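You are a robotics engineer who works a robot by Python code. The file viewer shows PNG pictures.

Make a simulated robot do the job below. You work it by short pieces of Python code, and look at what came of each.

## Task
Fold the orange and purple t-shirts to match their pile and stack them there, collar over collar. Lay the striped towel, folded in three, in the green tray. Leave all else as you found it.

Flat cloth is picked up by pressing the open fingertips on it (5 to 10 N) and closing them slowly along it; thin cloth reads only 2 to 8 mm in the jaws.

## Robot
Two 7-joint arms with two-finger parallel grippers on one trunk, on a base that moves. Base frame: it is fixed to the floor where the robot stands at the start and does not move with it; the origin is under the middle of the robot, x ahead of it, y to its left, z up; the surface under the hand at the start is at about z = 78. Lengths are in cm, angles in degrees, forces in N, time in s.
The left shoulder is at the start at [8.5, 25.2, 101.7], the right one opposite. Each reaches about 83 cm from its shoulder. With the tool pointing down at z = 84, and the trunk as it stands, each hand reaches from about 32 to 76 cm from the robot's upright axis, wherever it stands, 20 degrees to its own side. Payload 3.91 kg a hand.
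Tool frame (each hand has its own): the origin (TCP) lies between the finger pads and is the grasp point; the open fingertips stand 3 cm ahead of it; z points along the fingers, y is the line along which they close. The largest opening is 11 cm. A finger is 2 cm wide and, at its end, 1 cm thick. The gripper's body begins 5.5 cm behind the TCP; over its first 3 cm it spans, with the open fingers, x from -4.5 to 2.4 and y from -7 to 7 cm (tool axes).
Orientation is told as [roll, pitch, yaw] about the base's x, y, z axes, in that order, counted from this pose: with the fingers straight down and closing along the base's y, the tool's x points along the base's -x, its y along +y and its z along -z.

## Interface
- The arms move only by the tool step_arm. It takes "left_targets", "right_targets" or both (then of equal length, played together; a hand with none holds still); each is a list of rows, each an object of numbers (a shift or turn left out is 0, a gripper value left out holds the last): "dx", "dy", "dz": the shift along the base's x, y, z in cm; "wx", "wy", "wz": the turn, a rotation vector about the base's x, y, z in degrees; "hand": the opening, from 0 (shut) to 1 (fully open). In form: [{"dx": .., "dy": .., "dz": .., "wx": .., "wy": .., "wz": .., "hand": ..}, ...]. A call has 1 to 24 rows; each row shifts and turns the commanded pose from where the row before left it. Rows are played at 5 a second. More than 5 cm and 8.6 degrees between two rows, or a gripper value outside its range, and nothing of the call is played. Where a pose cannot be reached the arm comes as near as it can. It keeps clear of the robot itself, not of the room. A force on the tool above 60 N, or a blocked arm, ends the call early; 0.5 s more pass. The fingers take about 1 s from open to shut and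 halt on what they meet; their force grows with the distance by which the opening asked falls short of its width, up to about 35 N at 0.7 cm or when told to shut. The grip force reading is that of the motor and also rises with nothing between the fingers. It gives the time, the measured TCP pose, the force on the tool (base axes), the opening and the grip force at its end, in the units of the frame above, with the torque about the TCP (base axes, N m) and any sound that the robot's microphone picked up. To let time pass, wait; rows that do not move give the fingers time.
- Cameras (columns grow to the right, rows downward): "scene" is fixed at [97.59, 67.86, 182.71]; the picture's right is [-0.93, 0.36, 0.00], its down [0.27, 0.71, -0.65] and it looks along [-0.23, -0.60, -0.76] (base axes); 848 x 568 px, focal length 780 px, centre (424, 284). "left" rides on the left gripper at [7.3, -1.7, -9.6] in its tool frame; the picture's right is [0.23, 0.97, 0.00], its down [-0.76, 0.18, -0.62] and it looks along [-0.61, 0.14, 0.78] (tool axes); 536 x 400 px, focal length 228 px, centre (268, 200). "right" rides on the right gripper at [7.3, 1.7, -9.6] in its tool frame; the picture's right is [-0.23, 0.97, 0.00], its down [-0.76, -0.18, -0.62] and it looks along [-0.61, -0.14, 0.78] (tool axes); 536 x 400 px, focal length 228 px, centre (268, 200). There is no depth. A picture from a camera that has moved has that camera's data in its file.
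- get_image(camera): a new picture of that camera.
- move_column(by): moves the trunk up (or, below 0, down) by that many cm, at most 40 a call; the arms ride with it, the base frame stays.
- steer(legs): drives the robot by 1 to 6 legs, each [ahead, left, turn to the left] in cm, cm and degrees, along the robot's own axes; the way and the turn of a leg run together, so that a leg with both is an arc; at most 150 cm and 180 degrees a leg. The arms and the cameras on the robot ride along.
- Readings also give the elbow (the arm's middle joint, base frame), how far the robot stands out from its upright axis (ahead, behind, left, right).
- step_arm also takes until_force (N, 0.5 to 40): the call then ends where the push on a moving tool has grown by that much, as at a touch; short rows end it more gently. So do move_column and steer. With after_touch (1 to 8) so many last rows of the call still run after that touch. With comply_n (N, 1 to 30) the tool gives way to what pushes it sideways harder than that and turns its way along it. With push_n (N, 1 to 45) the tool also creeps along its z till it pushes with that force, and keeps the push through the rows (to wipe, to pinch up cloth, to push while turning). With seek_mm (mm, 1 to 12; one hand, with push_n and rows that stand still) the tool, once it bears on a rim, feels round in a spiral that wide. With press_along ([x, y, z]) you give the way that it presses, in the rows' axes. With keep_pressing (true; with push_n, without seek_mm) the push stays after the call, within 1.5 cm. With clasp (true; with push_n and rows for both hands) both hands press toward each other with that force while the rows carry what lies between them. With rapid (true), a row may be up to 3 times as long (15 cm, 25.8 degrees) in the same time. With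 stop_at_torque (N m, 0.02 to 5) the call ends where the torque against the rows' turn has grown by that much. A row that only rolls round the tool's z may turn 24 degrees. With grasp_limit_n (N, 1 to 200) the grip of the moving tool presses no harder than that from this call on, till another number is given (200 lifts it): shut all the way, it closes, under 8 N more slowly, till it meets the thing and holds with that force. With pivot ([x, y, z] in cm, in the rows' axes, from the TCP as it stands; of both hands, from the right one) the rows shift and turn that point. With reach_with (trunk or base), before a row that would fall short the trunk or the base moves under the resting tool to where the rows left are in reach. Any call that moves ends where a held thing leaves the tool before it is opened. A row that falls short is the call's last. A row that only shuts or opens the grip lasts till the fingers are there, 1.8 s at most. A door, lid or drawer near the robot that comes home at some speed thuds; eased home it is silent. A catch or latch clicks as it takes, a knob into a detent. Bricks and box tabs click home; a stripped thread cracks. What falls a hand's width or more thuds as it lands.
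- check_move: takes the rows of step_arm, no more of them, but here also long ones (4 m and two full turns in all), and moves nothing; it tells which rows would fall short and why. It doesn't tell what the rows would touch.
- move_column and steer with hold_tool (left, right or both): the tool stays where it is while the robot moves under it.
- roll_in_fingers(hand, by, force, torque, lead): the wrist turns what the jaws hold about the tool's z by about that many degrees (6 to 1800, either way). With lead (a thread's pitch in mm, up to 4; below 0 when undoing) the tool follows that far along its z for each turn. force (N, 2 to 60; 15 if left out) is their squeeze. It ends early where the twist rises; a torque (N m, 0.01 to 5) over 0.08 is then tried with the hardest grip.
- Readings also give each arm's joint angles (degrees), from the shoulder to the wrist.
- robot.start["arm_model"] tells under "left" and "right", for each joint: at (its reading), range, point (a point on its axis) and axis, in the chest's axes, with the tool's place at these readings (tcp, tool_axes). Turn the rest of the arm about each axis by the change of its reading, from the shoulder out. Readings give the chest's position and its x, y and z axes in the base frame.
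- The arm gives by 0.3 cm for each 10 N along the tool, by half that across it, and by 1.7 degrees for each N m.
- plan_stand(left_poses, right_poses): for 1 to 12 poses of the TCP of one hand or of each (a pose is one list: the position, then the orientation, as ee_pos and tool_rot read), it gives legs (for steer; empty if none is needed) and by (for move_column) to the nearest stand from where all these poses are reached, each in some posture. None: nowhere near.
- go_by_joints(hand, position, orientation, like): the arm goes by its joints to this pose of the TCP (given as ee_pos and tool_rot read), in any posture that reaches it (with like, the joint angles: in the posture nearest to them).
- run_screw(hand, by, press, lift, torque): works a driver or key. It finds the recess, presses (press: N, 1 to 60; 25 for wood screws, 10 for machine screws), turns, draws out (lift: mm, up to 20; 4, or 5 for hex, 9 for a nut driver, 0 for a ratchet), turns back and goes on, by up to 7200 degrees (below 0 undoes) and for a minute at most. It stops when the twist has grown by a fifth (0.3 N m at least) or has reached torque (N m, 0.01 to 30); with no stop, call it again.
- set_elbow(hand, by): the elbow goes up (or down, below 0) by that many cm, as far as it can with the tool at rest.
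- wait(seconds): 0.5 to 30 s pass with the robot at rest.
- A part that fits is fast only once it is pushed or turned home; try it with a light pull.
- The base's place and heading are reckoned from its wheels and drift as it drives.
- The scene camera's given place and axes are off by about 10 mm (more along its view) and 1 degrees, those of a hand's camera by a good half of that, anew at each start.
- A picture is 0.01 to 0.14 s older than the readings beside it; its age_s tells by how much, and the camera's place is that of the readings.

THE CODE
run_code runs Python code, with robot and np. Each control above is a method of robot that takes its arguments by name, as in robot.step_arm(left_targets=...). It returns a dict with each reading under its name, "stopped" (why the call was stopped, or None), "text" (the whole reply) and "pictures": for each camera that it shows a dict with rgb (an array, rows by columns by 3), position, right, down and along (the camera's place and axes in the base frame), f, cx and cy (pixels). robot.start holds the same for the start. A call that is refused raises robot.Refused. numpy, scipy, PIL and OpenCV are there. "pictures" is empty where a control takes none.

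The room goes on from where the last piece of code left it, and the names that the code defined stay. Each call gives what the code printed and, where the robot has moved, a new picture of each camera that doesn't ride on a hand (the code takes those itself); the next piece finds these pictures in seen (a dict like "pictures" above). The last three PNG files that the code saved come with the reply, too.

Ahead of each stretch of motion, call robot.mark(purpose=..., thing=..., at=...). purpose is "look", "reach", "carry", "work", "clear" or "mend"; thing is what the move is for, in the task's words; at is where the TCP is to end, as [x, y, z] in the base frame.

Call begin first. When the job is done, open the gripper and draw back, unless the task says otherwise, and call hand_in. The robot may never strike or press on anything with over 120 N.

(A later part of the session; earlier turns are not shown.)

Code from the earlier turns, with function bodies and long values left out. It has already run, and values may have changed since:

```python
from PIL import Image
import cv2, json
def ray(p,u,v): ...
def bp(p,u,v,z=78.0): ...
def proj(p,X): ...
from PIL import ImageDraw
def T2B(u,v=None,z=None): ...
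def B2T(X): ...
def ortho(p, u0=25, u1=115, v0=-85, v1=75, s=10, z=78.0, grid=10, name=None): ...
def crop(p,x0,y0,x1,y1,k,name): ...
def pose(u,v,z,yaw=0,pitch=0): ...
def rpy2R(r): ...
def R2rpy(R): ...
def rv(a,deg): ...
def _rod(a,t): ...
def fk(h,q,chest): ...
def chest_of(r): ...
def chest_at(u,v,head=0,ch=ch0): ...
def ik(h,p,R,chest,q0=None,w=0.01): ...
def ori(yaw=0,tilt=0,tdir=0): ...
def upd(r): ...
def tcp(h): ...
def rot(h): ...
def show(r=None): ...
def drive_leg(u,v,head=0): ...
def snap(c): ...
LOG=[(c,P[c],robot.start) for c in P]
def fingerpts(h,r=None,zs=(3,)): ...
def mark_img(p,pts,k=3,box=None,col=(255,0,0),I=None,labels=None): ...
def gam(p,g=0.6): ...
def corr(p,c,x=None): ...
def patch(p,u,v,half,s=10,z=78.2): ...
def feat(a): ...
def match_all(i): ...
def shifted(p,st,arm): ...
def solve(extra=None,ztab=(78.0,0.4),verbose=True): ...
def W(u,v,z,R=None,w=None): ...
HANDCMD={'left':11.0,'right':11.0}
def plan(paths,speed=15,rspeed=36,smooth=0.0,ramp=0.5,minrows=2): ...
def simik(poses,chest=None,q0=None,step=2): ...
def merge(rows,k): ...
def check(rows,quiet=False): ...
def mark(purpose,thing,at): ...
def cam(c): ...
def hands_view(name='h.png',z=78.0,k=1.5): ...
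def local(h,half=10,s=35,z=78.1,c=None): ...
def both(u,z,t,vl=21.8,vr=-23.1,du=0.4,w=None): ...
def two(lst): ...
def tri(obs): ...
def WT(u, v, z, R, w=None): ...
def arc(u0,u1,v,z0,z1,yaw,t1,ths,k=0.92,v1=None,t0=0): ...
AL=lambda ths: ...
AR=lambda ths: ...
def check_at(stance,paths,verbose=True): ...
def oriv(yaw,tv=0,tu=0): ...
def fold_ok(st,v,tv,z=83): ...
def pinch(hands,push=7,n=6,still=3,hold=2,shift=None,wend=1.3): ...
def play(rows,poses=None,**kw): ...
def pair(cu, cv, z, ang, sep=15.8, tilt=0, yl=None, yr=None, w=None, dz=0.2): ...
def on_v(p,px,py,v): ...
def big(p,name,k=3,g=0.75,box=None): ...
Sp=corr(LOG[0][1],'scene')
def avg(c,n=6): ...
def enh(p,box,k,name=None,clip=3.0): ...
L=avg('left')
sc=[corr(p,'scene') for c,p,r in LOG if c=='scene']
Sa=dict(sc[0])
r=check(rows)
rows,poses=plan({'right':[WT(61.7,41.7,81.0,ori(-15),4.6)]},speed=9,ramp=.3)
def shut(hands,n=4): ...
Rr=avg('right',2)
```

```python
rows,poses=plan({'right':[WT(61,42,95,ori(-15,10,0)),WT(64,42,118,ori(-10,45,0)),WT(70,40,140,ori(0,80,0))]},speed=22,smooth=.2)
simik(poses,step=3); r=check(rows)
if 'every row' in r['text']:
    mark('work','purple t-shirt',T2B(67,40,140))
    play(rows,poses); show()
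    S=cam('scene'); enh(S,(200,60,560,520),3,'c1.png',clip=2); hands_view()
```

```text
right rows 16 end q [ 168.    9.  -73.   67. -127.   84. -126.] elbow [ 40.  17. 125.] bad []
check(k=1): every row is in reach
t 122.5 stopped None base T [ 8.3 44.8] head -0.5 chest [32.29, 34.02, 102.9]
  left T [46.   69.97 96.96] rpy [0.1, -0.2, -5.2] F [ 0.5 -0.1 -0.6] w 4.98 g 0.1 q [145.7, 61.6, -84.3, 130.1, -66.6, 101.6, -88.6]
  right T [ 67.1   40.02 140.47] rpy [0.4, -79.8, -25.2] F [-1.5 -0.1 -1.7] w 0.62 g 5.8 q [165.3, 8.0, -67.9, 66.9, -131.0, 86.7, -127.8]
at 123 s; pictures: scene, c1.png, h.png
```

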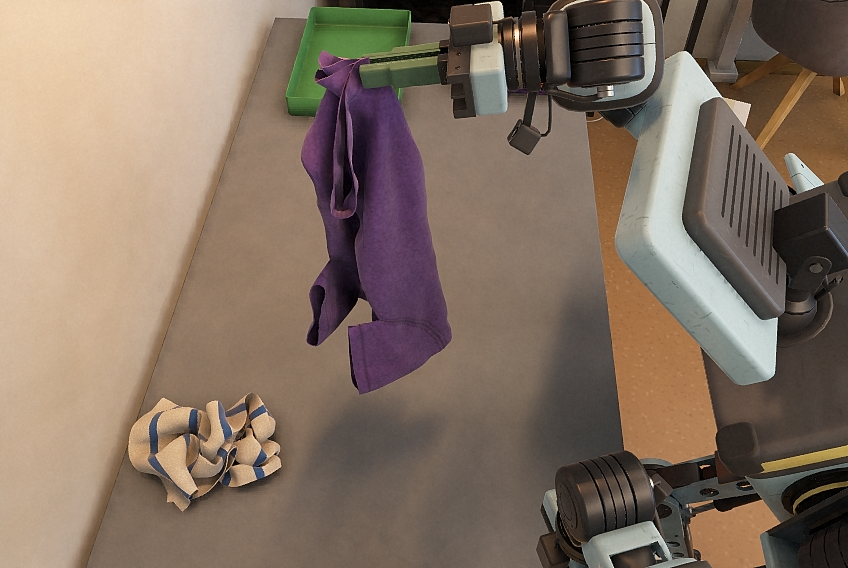

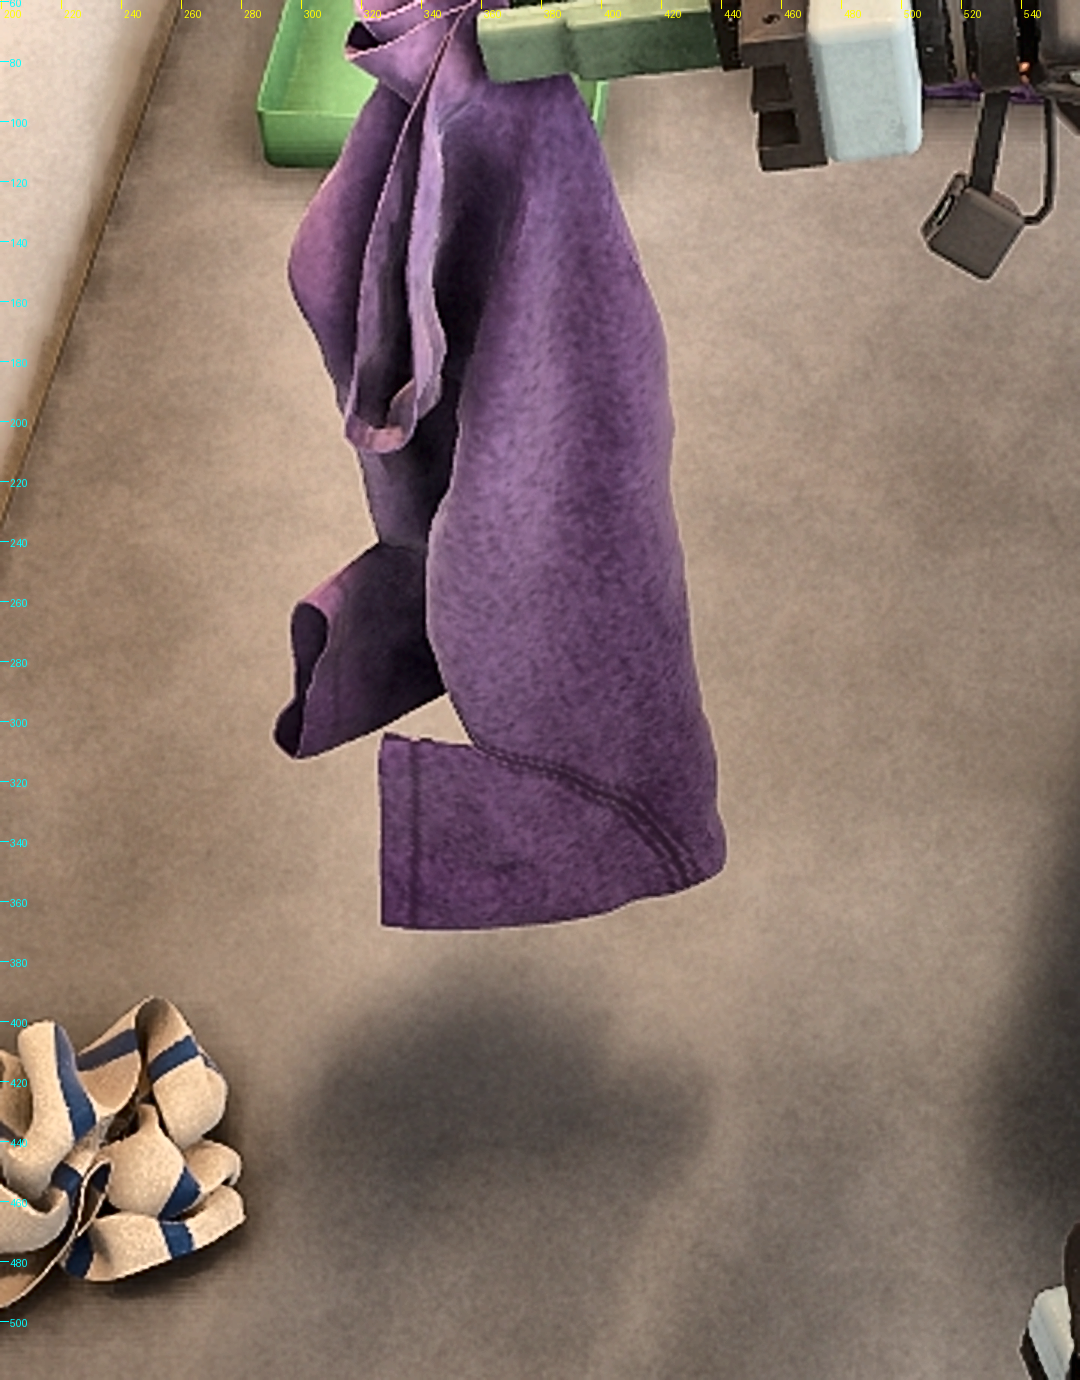

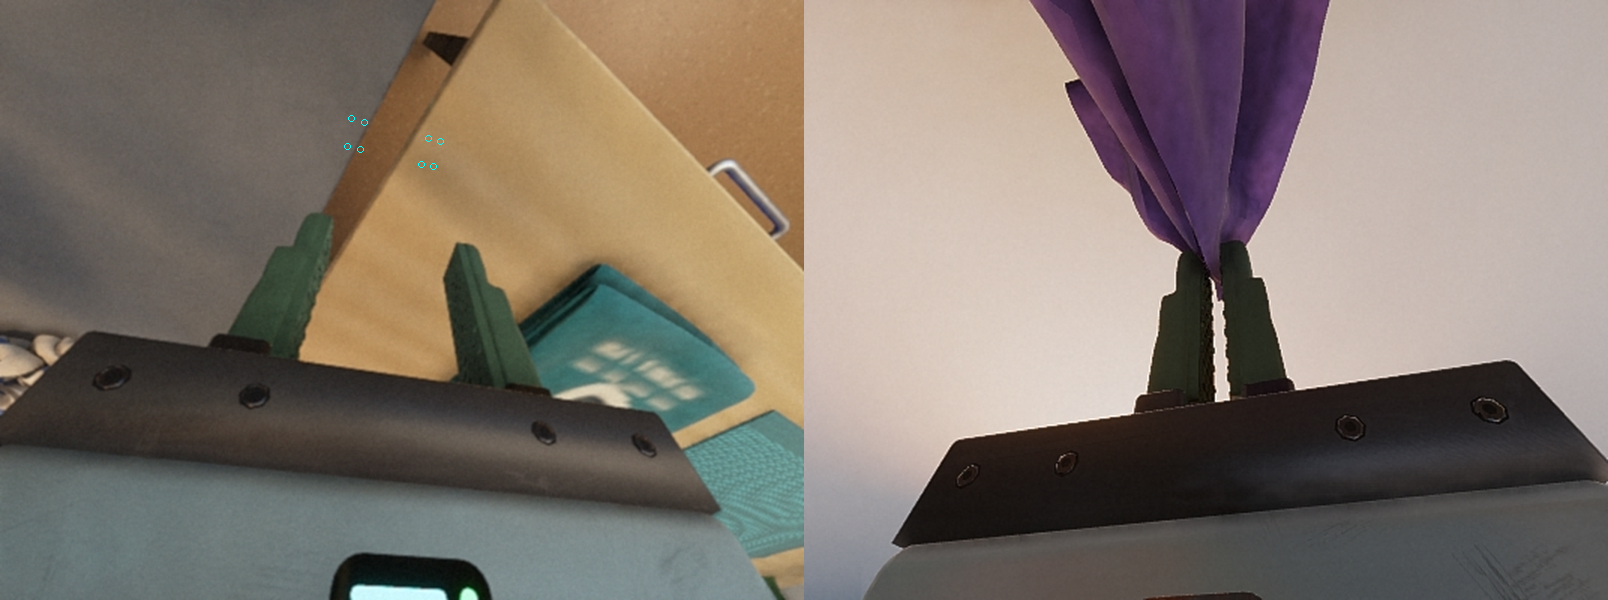

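```python
def aim(head,tilt,roll=0):
    """fingers lean by tilt toward heading head; closing axis level at roll 0, camera below/behind"""
    return ori(head,tilt,head)@rv([0,0,1],roll)
S=cam('scene'); enh(S,(260,30,500,420),3,'c1.png',clip=2)
rows,poses=plan({'right':[WT(70,36,140,aim(40,80)),WT(66,30,140,aim(85,75))]},speed=15,smooth=.2)
simik(poses,step=3); r=check(rows)
for st in((10,2,0),(12,0,0),(10,8,0)):
    check_at(st,{'right':[WT(66,10,140,aim(40,80)),WT(66,30,138,aim(85,75)),WT(66,10,115,aim(88,60)),WT(66,-22,81,aim(90,25))]})
```

```text
right rows 15 end q [ 136.   13.   -3.   74.  -90.  100. -170.] elbow [ 48.  12. 111.] bad [(9, np.float64(2.1), np.float64(5.2)), (12, np.float64(6.7), np.float64(15.1)), (15, np.float64(9.3), np.float64(18.3)), (15, np.float64(9.3), np.float64(18.3))]
check(k=1): right hand would fall short: row 9, 10, 11, 12, 13, 14 (row 9: joint 7 at its end (1 is at the shoulder); short by 1.1 cm and 7.0 degrees; the last pose is in reach with the trunk moved by 15.0 cm; with reach_with the robot looks for a place from which the rows are in reach)
(10, 2, 0) right hand would fall short: row 2, 3, 4 (row 2: joint 7 at its end (1 is at the shoulder); short by 10.8 cm and 26.0 degrees; another posture of the arm reaches the last pose; with reach_with the robot looks for a place from which the rows are in reach)
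(12, 0, 0) right hand would fall short: row 2, 3, 4 (row 2: joint 7 at its end (1 is at the shoulder); short by 9.9 cm and 23.0 degrees; another posture of the arm reaches the last pose; with reach_with the robot looks for a place from which the rows are in reach)
(10, 8, 0) right hand would fall short: row 2, 3, 4 (row 2: joint 7 at its end (1 is at the shoulder); short by 10.5 cm and 25.0 degrees; another posture of the arm reaches the last pose; with reach_with the robot looks for a place from which the rows are in reach)
at 127 s; pictures: scene, c1.png
```

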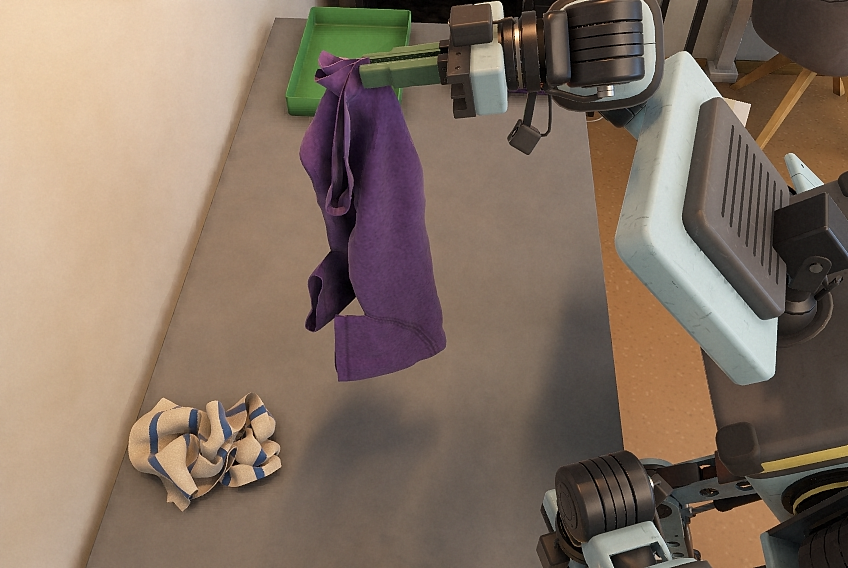

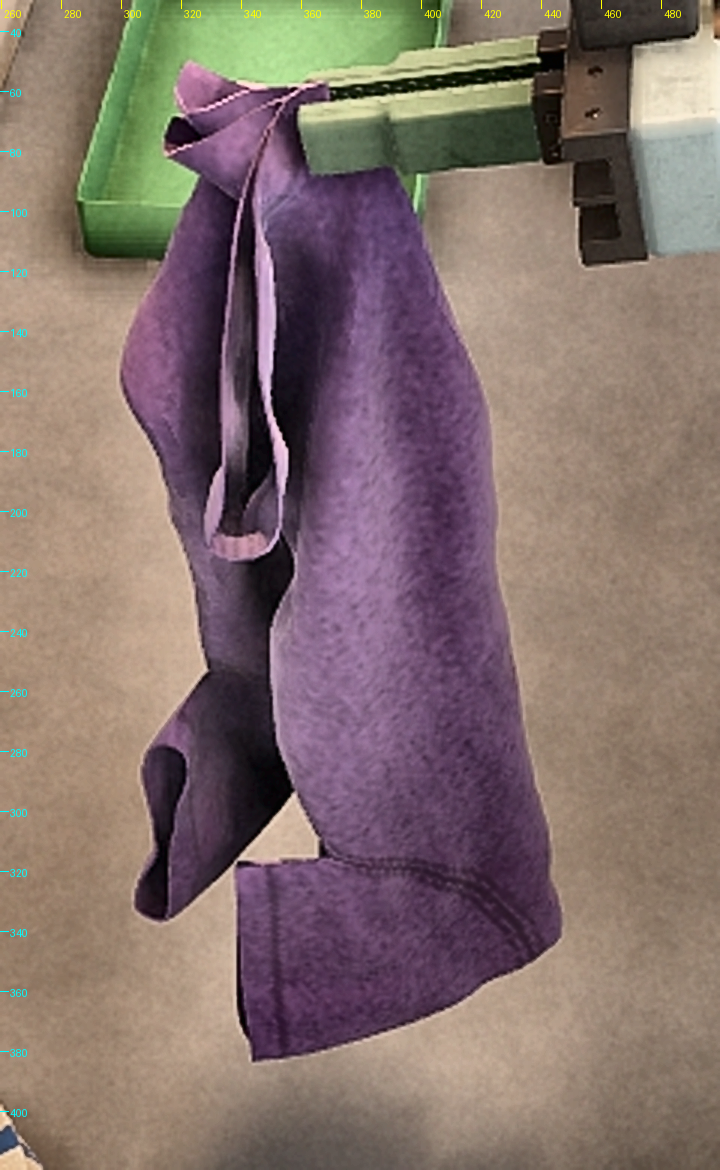

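```python
print('sleeve tip',on_v(S,342,382,47),on_v(S,342,382,43),'shoulder',on_v(S,440,348,45))
mark('work','purple t-shirt',T2B(45,5,86))
r=upd(robot.steer(legs=[drive_leg(9.5,9,0)])); print(r['stopped']); show()
S=cam('scene'); enh(S,(260,0,520,330),4,'c1.png',clip=2); hands_view()
```

```text
sleeve tip [73.9 47.  96.3] [74.9 43.  90.1] shoulder [ 61.3  45.  102.2]
None
t 131.2 stopped None base T [10.  9.] head 0.4 chest [18.86, 1.21, 102.91]
  left T [47.29 34.96 96.97] rpy [0.1, -0.2, -4.4] F [ 0.2  0.2 -0.1] w 4.98 g 0.1 q [145.7, 61.6, -84.3, 130.1, -66.6, 101.6, -88.6]
  right T [ 68.78   5.27 140.5 ] rpy [0.4, -79.9, -24.5] F [-1.5 -0.1 -1.5] w 0.62 g 6.1 q [165.3, 8.0, -68.0, 66.9, -131.1, 86.6, -127.7]
at 132 s; pictures: scene, c1.png, h.png
```

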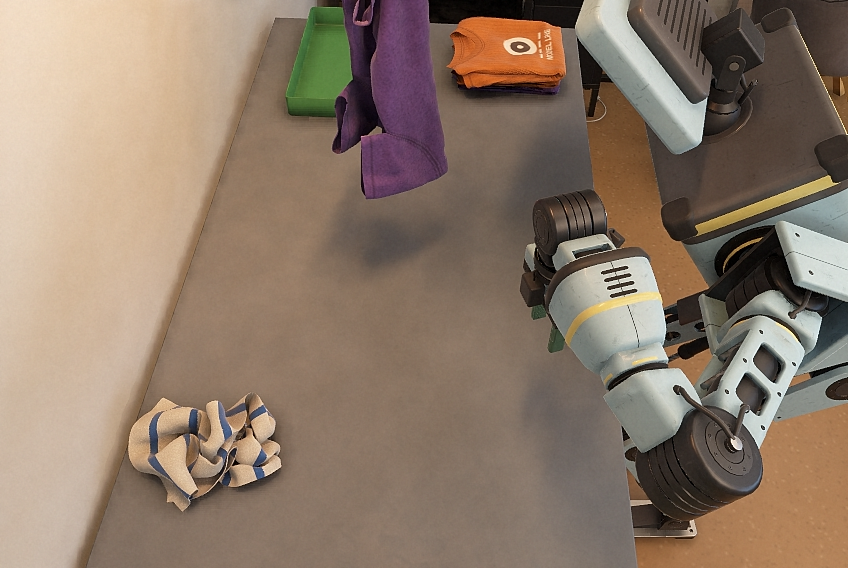

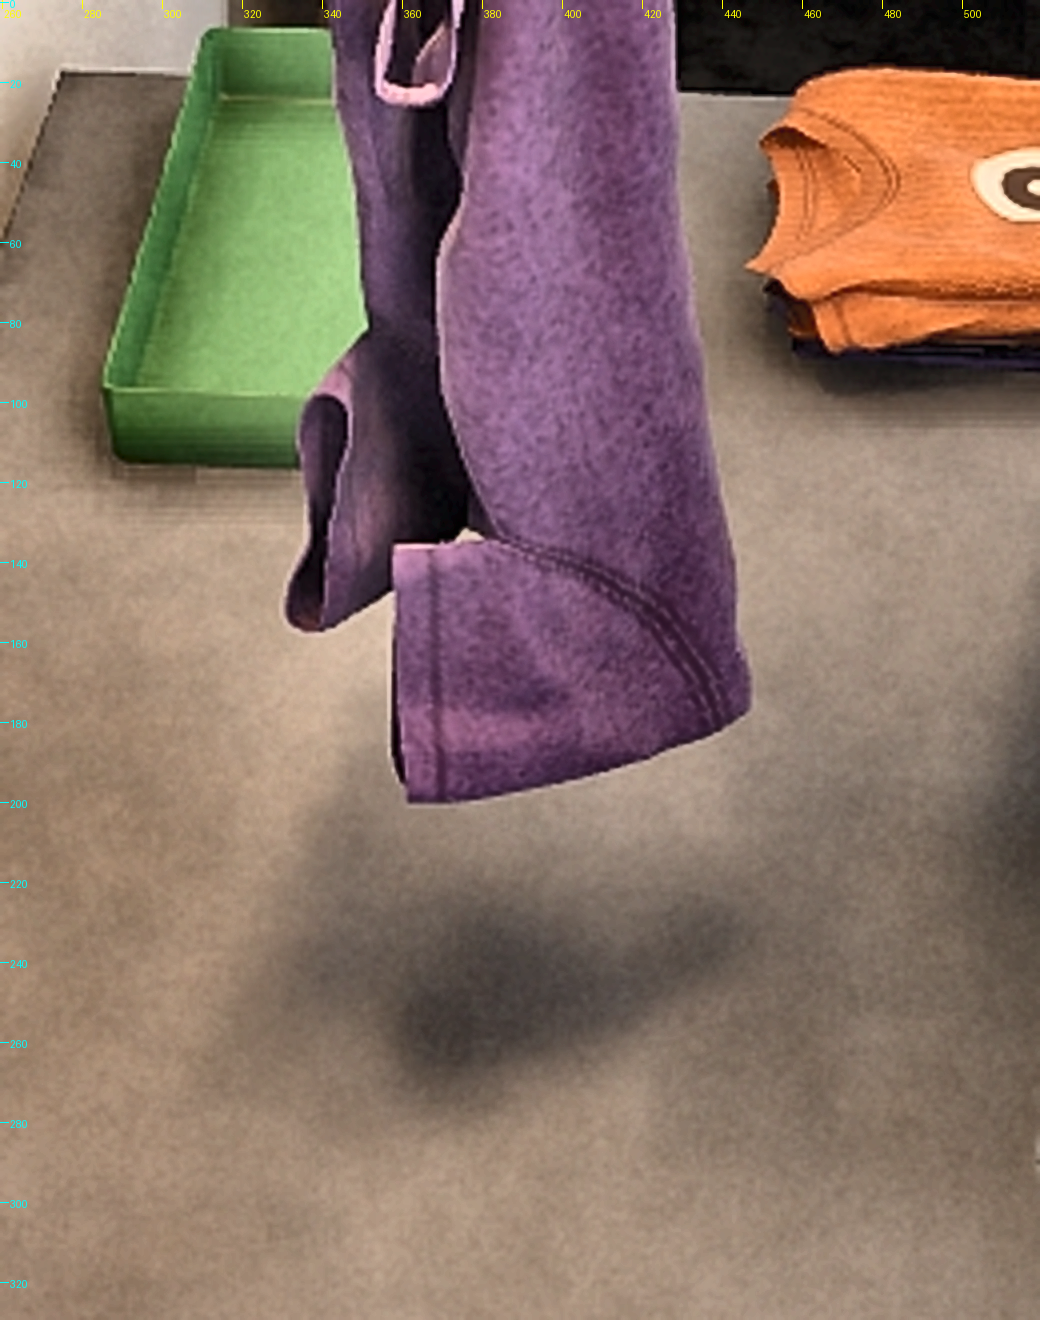

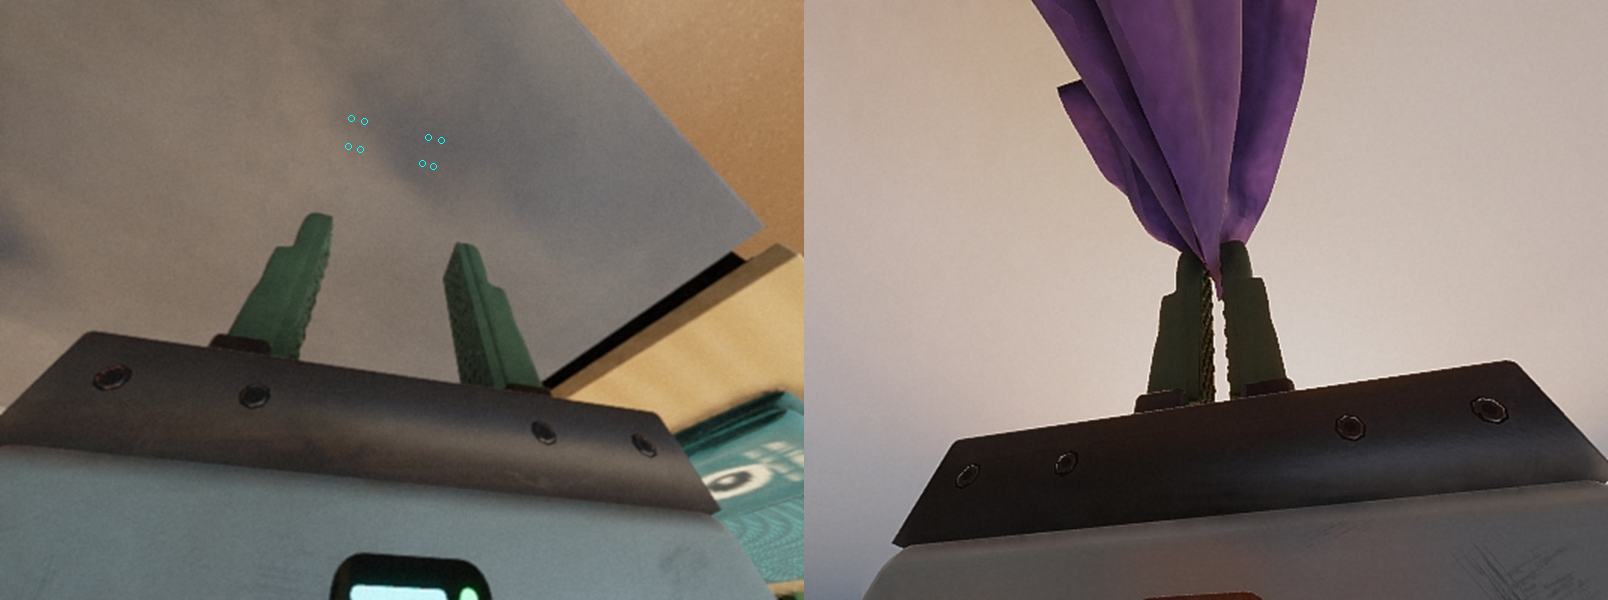

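```python
S1=dict(S); S1['position']=S['position']+T2B(1.68,-34.75,0)
for n,a,b in(('near tip',(342,382),(362,200)),('near under',(338,317),(358,136)),('near shoulder',(440,348),(440,181)),('near pit',(367,314),(384,134)),('far bottom',(312,336),(336,157)),('far top',(313,278),(339,98)),('far pit',(329,254),(351,82)),('hem loop',(340,214),(362,24))):
    print(n,tri([(S1,*a),(S,*b)]))
```

```text
near tip (array([75.6, 11.4, 95. ]), array([0.16, 0.16]))
near under (array([ 75.6,   9.3, 106.3]), array([0.01, 0.01]))
near shoulder (array([63.2,  3.2, 92.3]), array([0.04, 0.04]))
near pit (array([ 71.9,   8.7, 106.4]), array([0.2, 0.2]))
far bottom (array([ 79.4,   9.1, 101.8]), array([0.01, 0.01]))
far top (array([ 78.1,   8.6, 112.6]), array([0.03, 0.03]))
far pit (array([ 76.8,   4.8, 112.8]), array([0., 0.]))
hem loop (array([ 73.4,  12.2, 127. ]), array([0.06, 0.06]))
at 132 s; pictures: none, as the robot has not moved
```

```python
rows,poses=plan({'right':[WT(82,3,136,aim(0,80)),WT(88,2,128,aim(0,78)),WT(83,2,123,aim(0,72)),WT(62,2,104,aim(0,45))]},speed=16,smooth=.2)
simik(poses,step=3); r=check(rows)
if 'every row' in r['text']:
    play(rows,poses); show()
    S=cam('scene'); enh(S,(230,100,560,360),4,'c1.png',clip=2); hands_view()
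```

```text
right rows 20 end q [ 140.   25.  -72.  119. -112.  107.  -94.] elbow [ 49. -28. 111.] bad []
check(k=1): every row is in reach
t 139.5 stopped None base T [10.  9.] head 0.4 chest [18.86, 1.21, 102.91]
  left T [47.28 34.97 96.97] rpy [0.0, -0.2, -4.4] F [ 0.2 -0.  -0.2] w 4.98 g 0.1 q [145.7, 61.6, -84.3, 130.1, -66.6, 101.6, -88.6]
  right T [ 59.88   2.01 106.09] rpy [0.0, -45.0, -25.0] F [-0.9 -0.4 -1. ] w 0.62 g 5.8 q [144.1, 26.4, -76.3, 118.8, -109.6, 102.5, -92.0]
at 140 s; pictures: scene, c1.png, h.png
```

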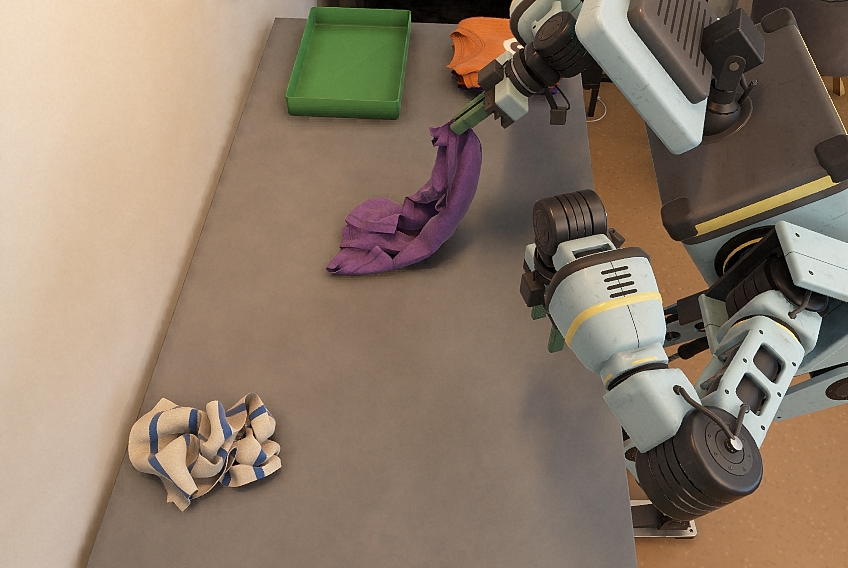

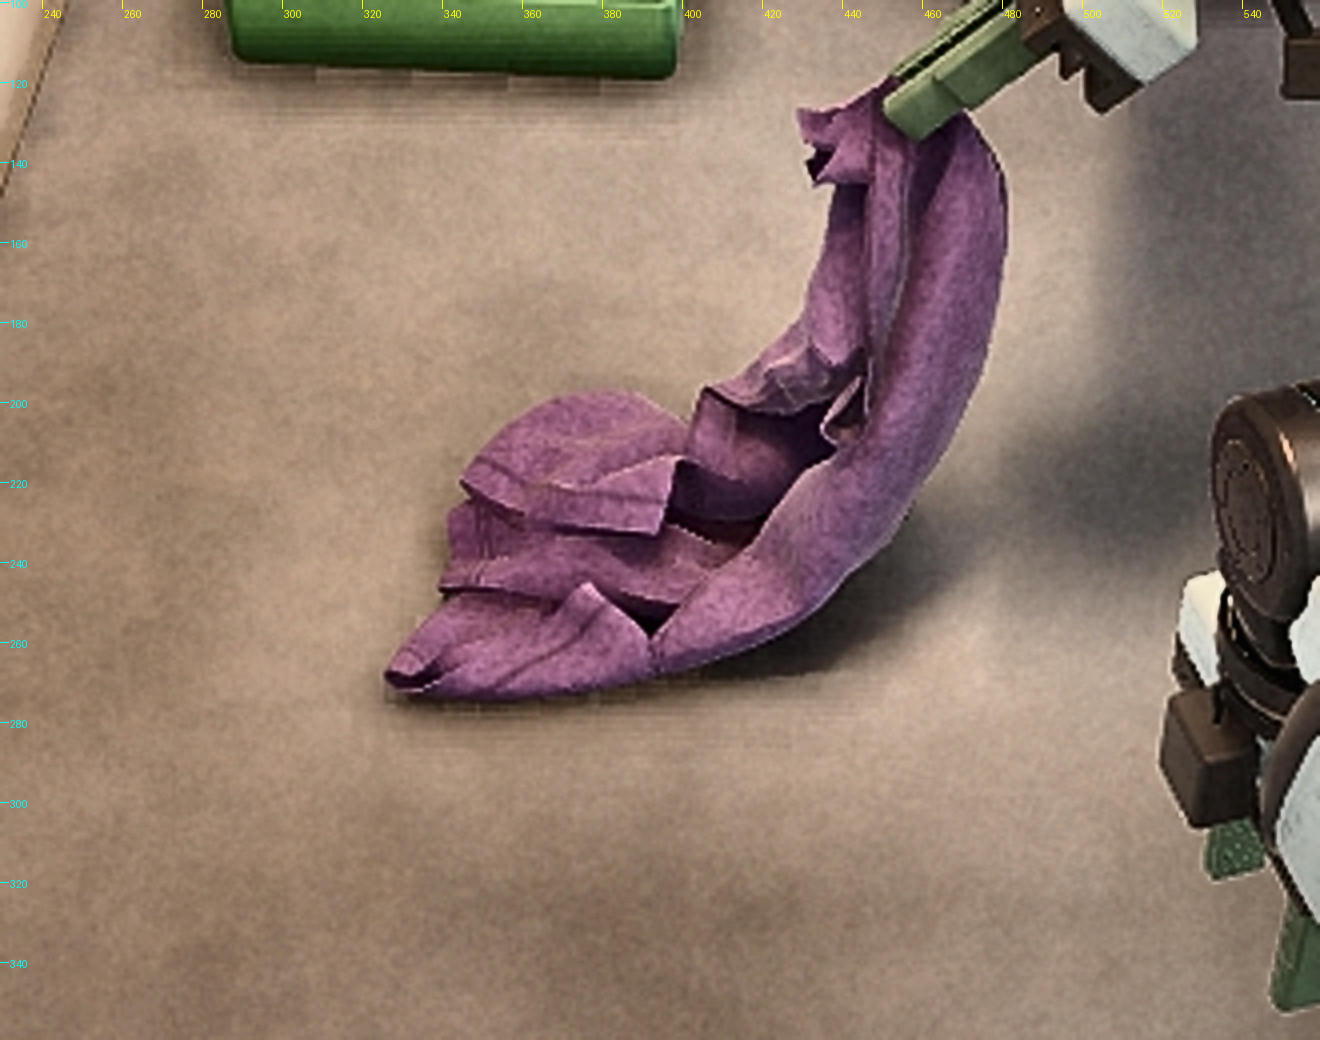

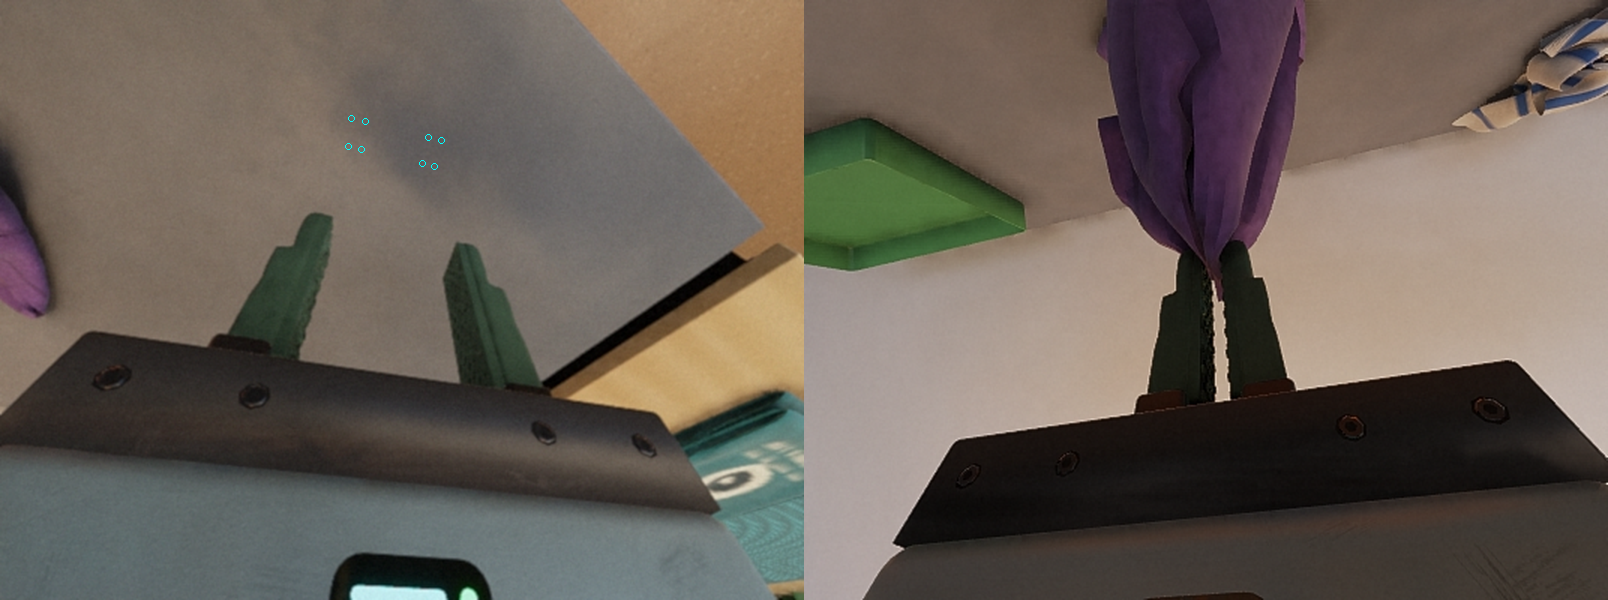

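```python
rows,poses=plan({'right':[WT(50,2,95,aim(0,25)),WT(41,2,83,aim(0,0))]},speed=15,smooth=.2)
simik(poses,step=3); r=check(rows)
if 'every row' in r['text']:
    play(rows,poses); show()
    S=cam('scene'); enh(S,(280,140,600,340),4,'c1.png',clip=2)
    ortho(S,34,92,-20,30,s=18,z=79.5,grid=5,name='o0.png')
```

```text
right rows 12 end q [123.  25. -82. 137. -85.  96. -67.] elbow [ 50. -27. 101.] bad []
check(k=1): every row is in reach
t 142.5 stopped None base T [10.  9.] head 0.4 chest [18.87, 1.25, 102.98]
  left T [47.28 34.97 96.94] rpy [0.1, -0.1, -4.4] F [-0.  -0.1 -0.5] w 4.98 g 0.1 q [145.6, 61.6, -84.4, 130.2, -66.8, 101.5, -88.6]
  right T [40.95  2.01 86.03] rpy [-0.1, -0.2, -24.9] F [0.1 0.  0.1] w 0.6 g 5.3 q [129.4, 25.6, -87.1, 137.2, -83.7, 90.4, -67.8]
at 143 s; pictures: scene, c1.png, o0.png
```

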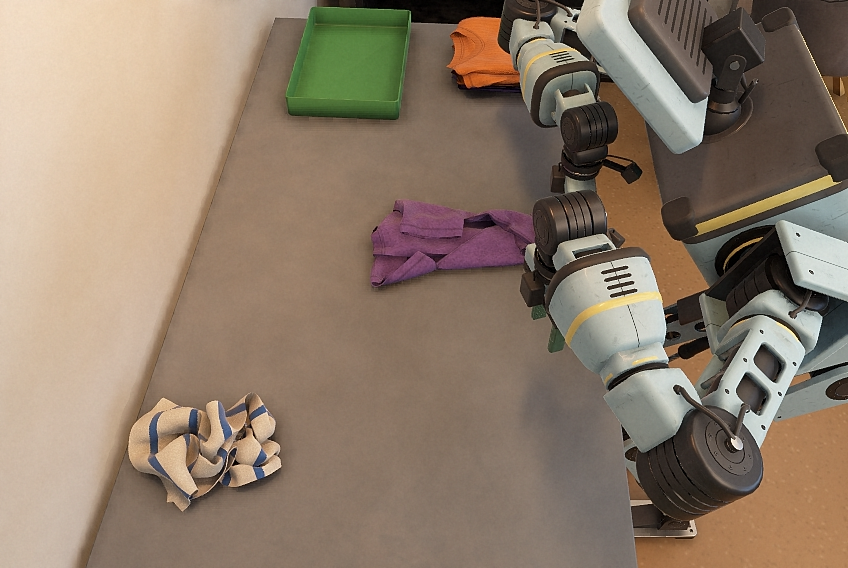

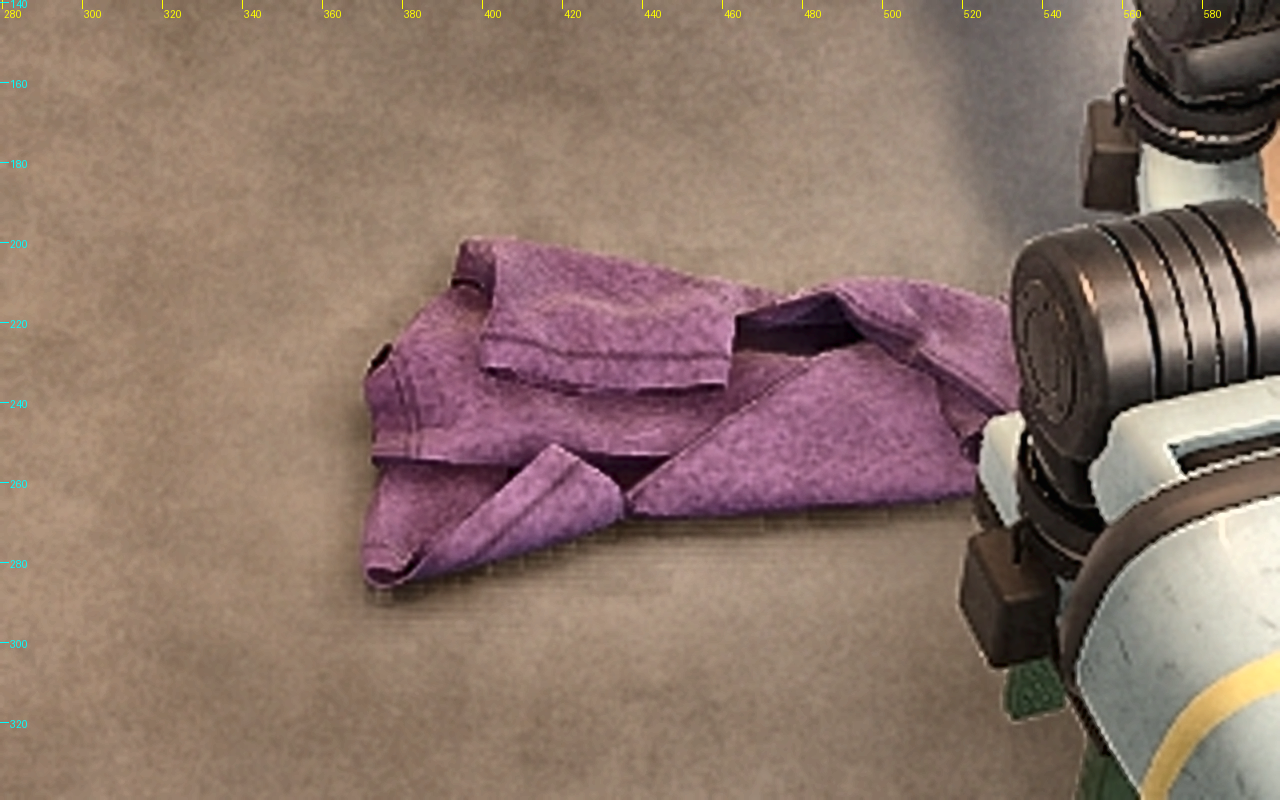

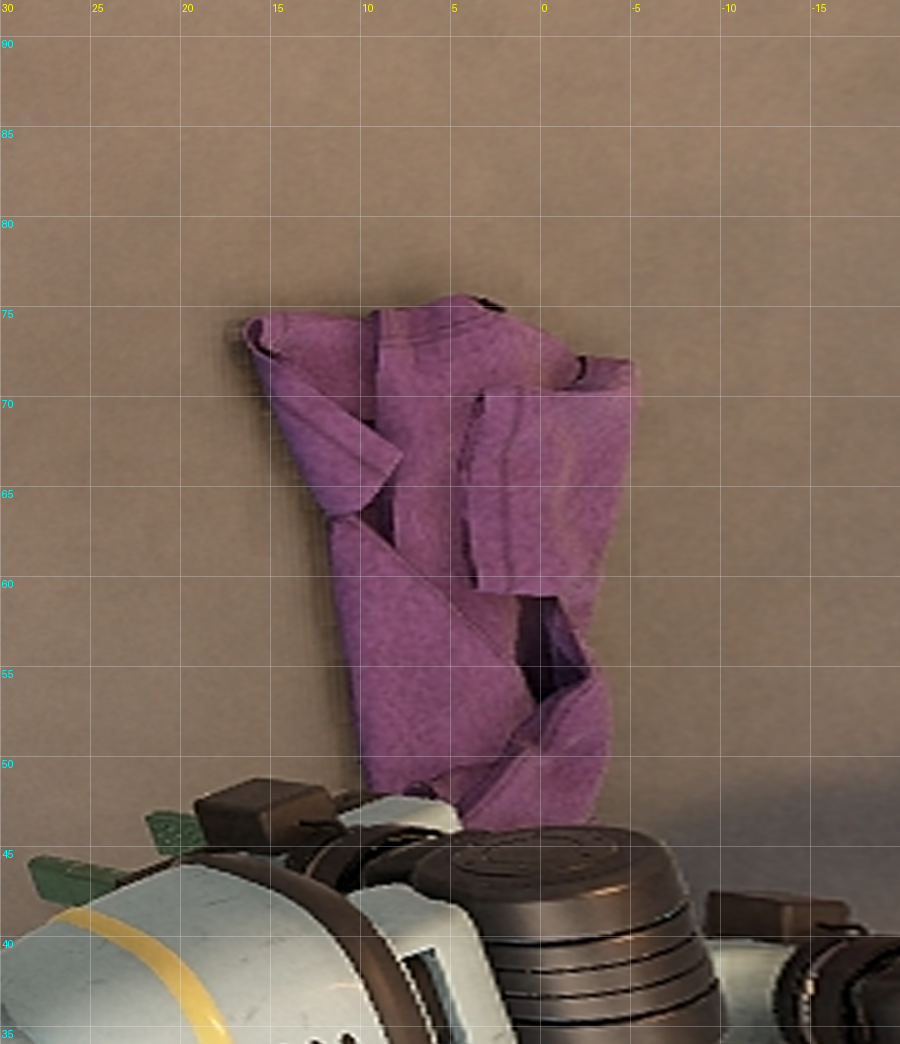

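```python
mark('reach','purple t-shirt',T2B(71,0,83))
rows,poses=plan({'right':[WT(41,2,83,aim(0,0),3.5),WT(43,1,90,aim(0,0),4),WT(70,-5,91,ori(0),4)],'left':[WT(47.3,35,94,ori(20),5),WT(50,33,94,ori(18),5),WT(72,17,91,ori(0),4)]},speed=[10,14,20],smooth=.1)
simik(poses,step=3); r=check(rows)
if 'every row' in r['text']:
    play(rows,poses); show()
    L=cam('left'); Rr=cam('right'); S=cam('scene')
    enh(L,(60,0,420,240),4,'l.png',clip=2); enh(Rr,(140,0,500,240),4,'r.png',clip=2)
    a=np.array(ortho(gam(L),55,82,-10,22,s=24,z=79.3,grid=2)); b=np.array(ortho(gam(Rr),55,82,-10,22,s=24,z=79.3,grid=2))
    Image.fromarray(np.hstack([a,b])).save('o0.png')
```

```text
right rows 14 end q [ 134.   25.  -85.   77.  -84.  101. -127.] elbow [ 50. -27. 107.] bad []
left rows 14 end q [ 137.   12.  -91.   63.  -80.   97. -129.] elbow [ 50.  39. 109.] bad []
check(k=1): every row is in reach
t 145.7 stopped None base T [10.  9.] head 0.4 chest [18.83, 1.24, 103.09]
  left T [72.   16.97 94.  ] rpy [0.1, 0.2, -24.9] F [ 0.2 -0.2 -0.2] w 4.08 g 0.0 q [135.8, 12.0, -89.1, 62.4, -81.6, 98.1, -129.4]
  right T [70.09 -5.02 94.02] rpy [0.1, 0.4, -24.8] F [-0.6 -0.2 -0.2] w 4.03 g 0.1 q [132.8, 24.8, -83.5, 76.1, -84.7, 101.5, -127.3]
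at 146 s; pictures: scene, l.png, r.png, o0.png
```

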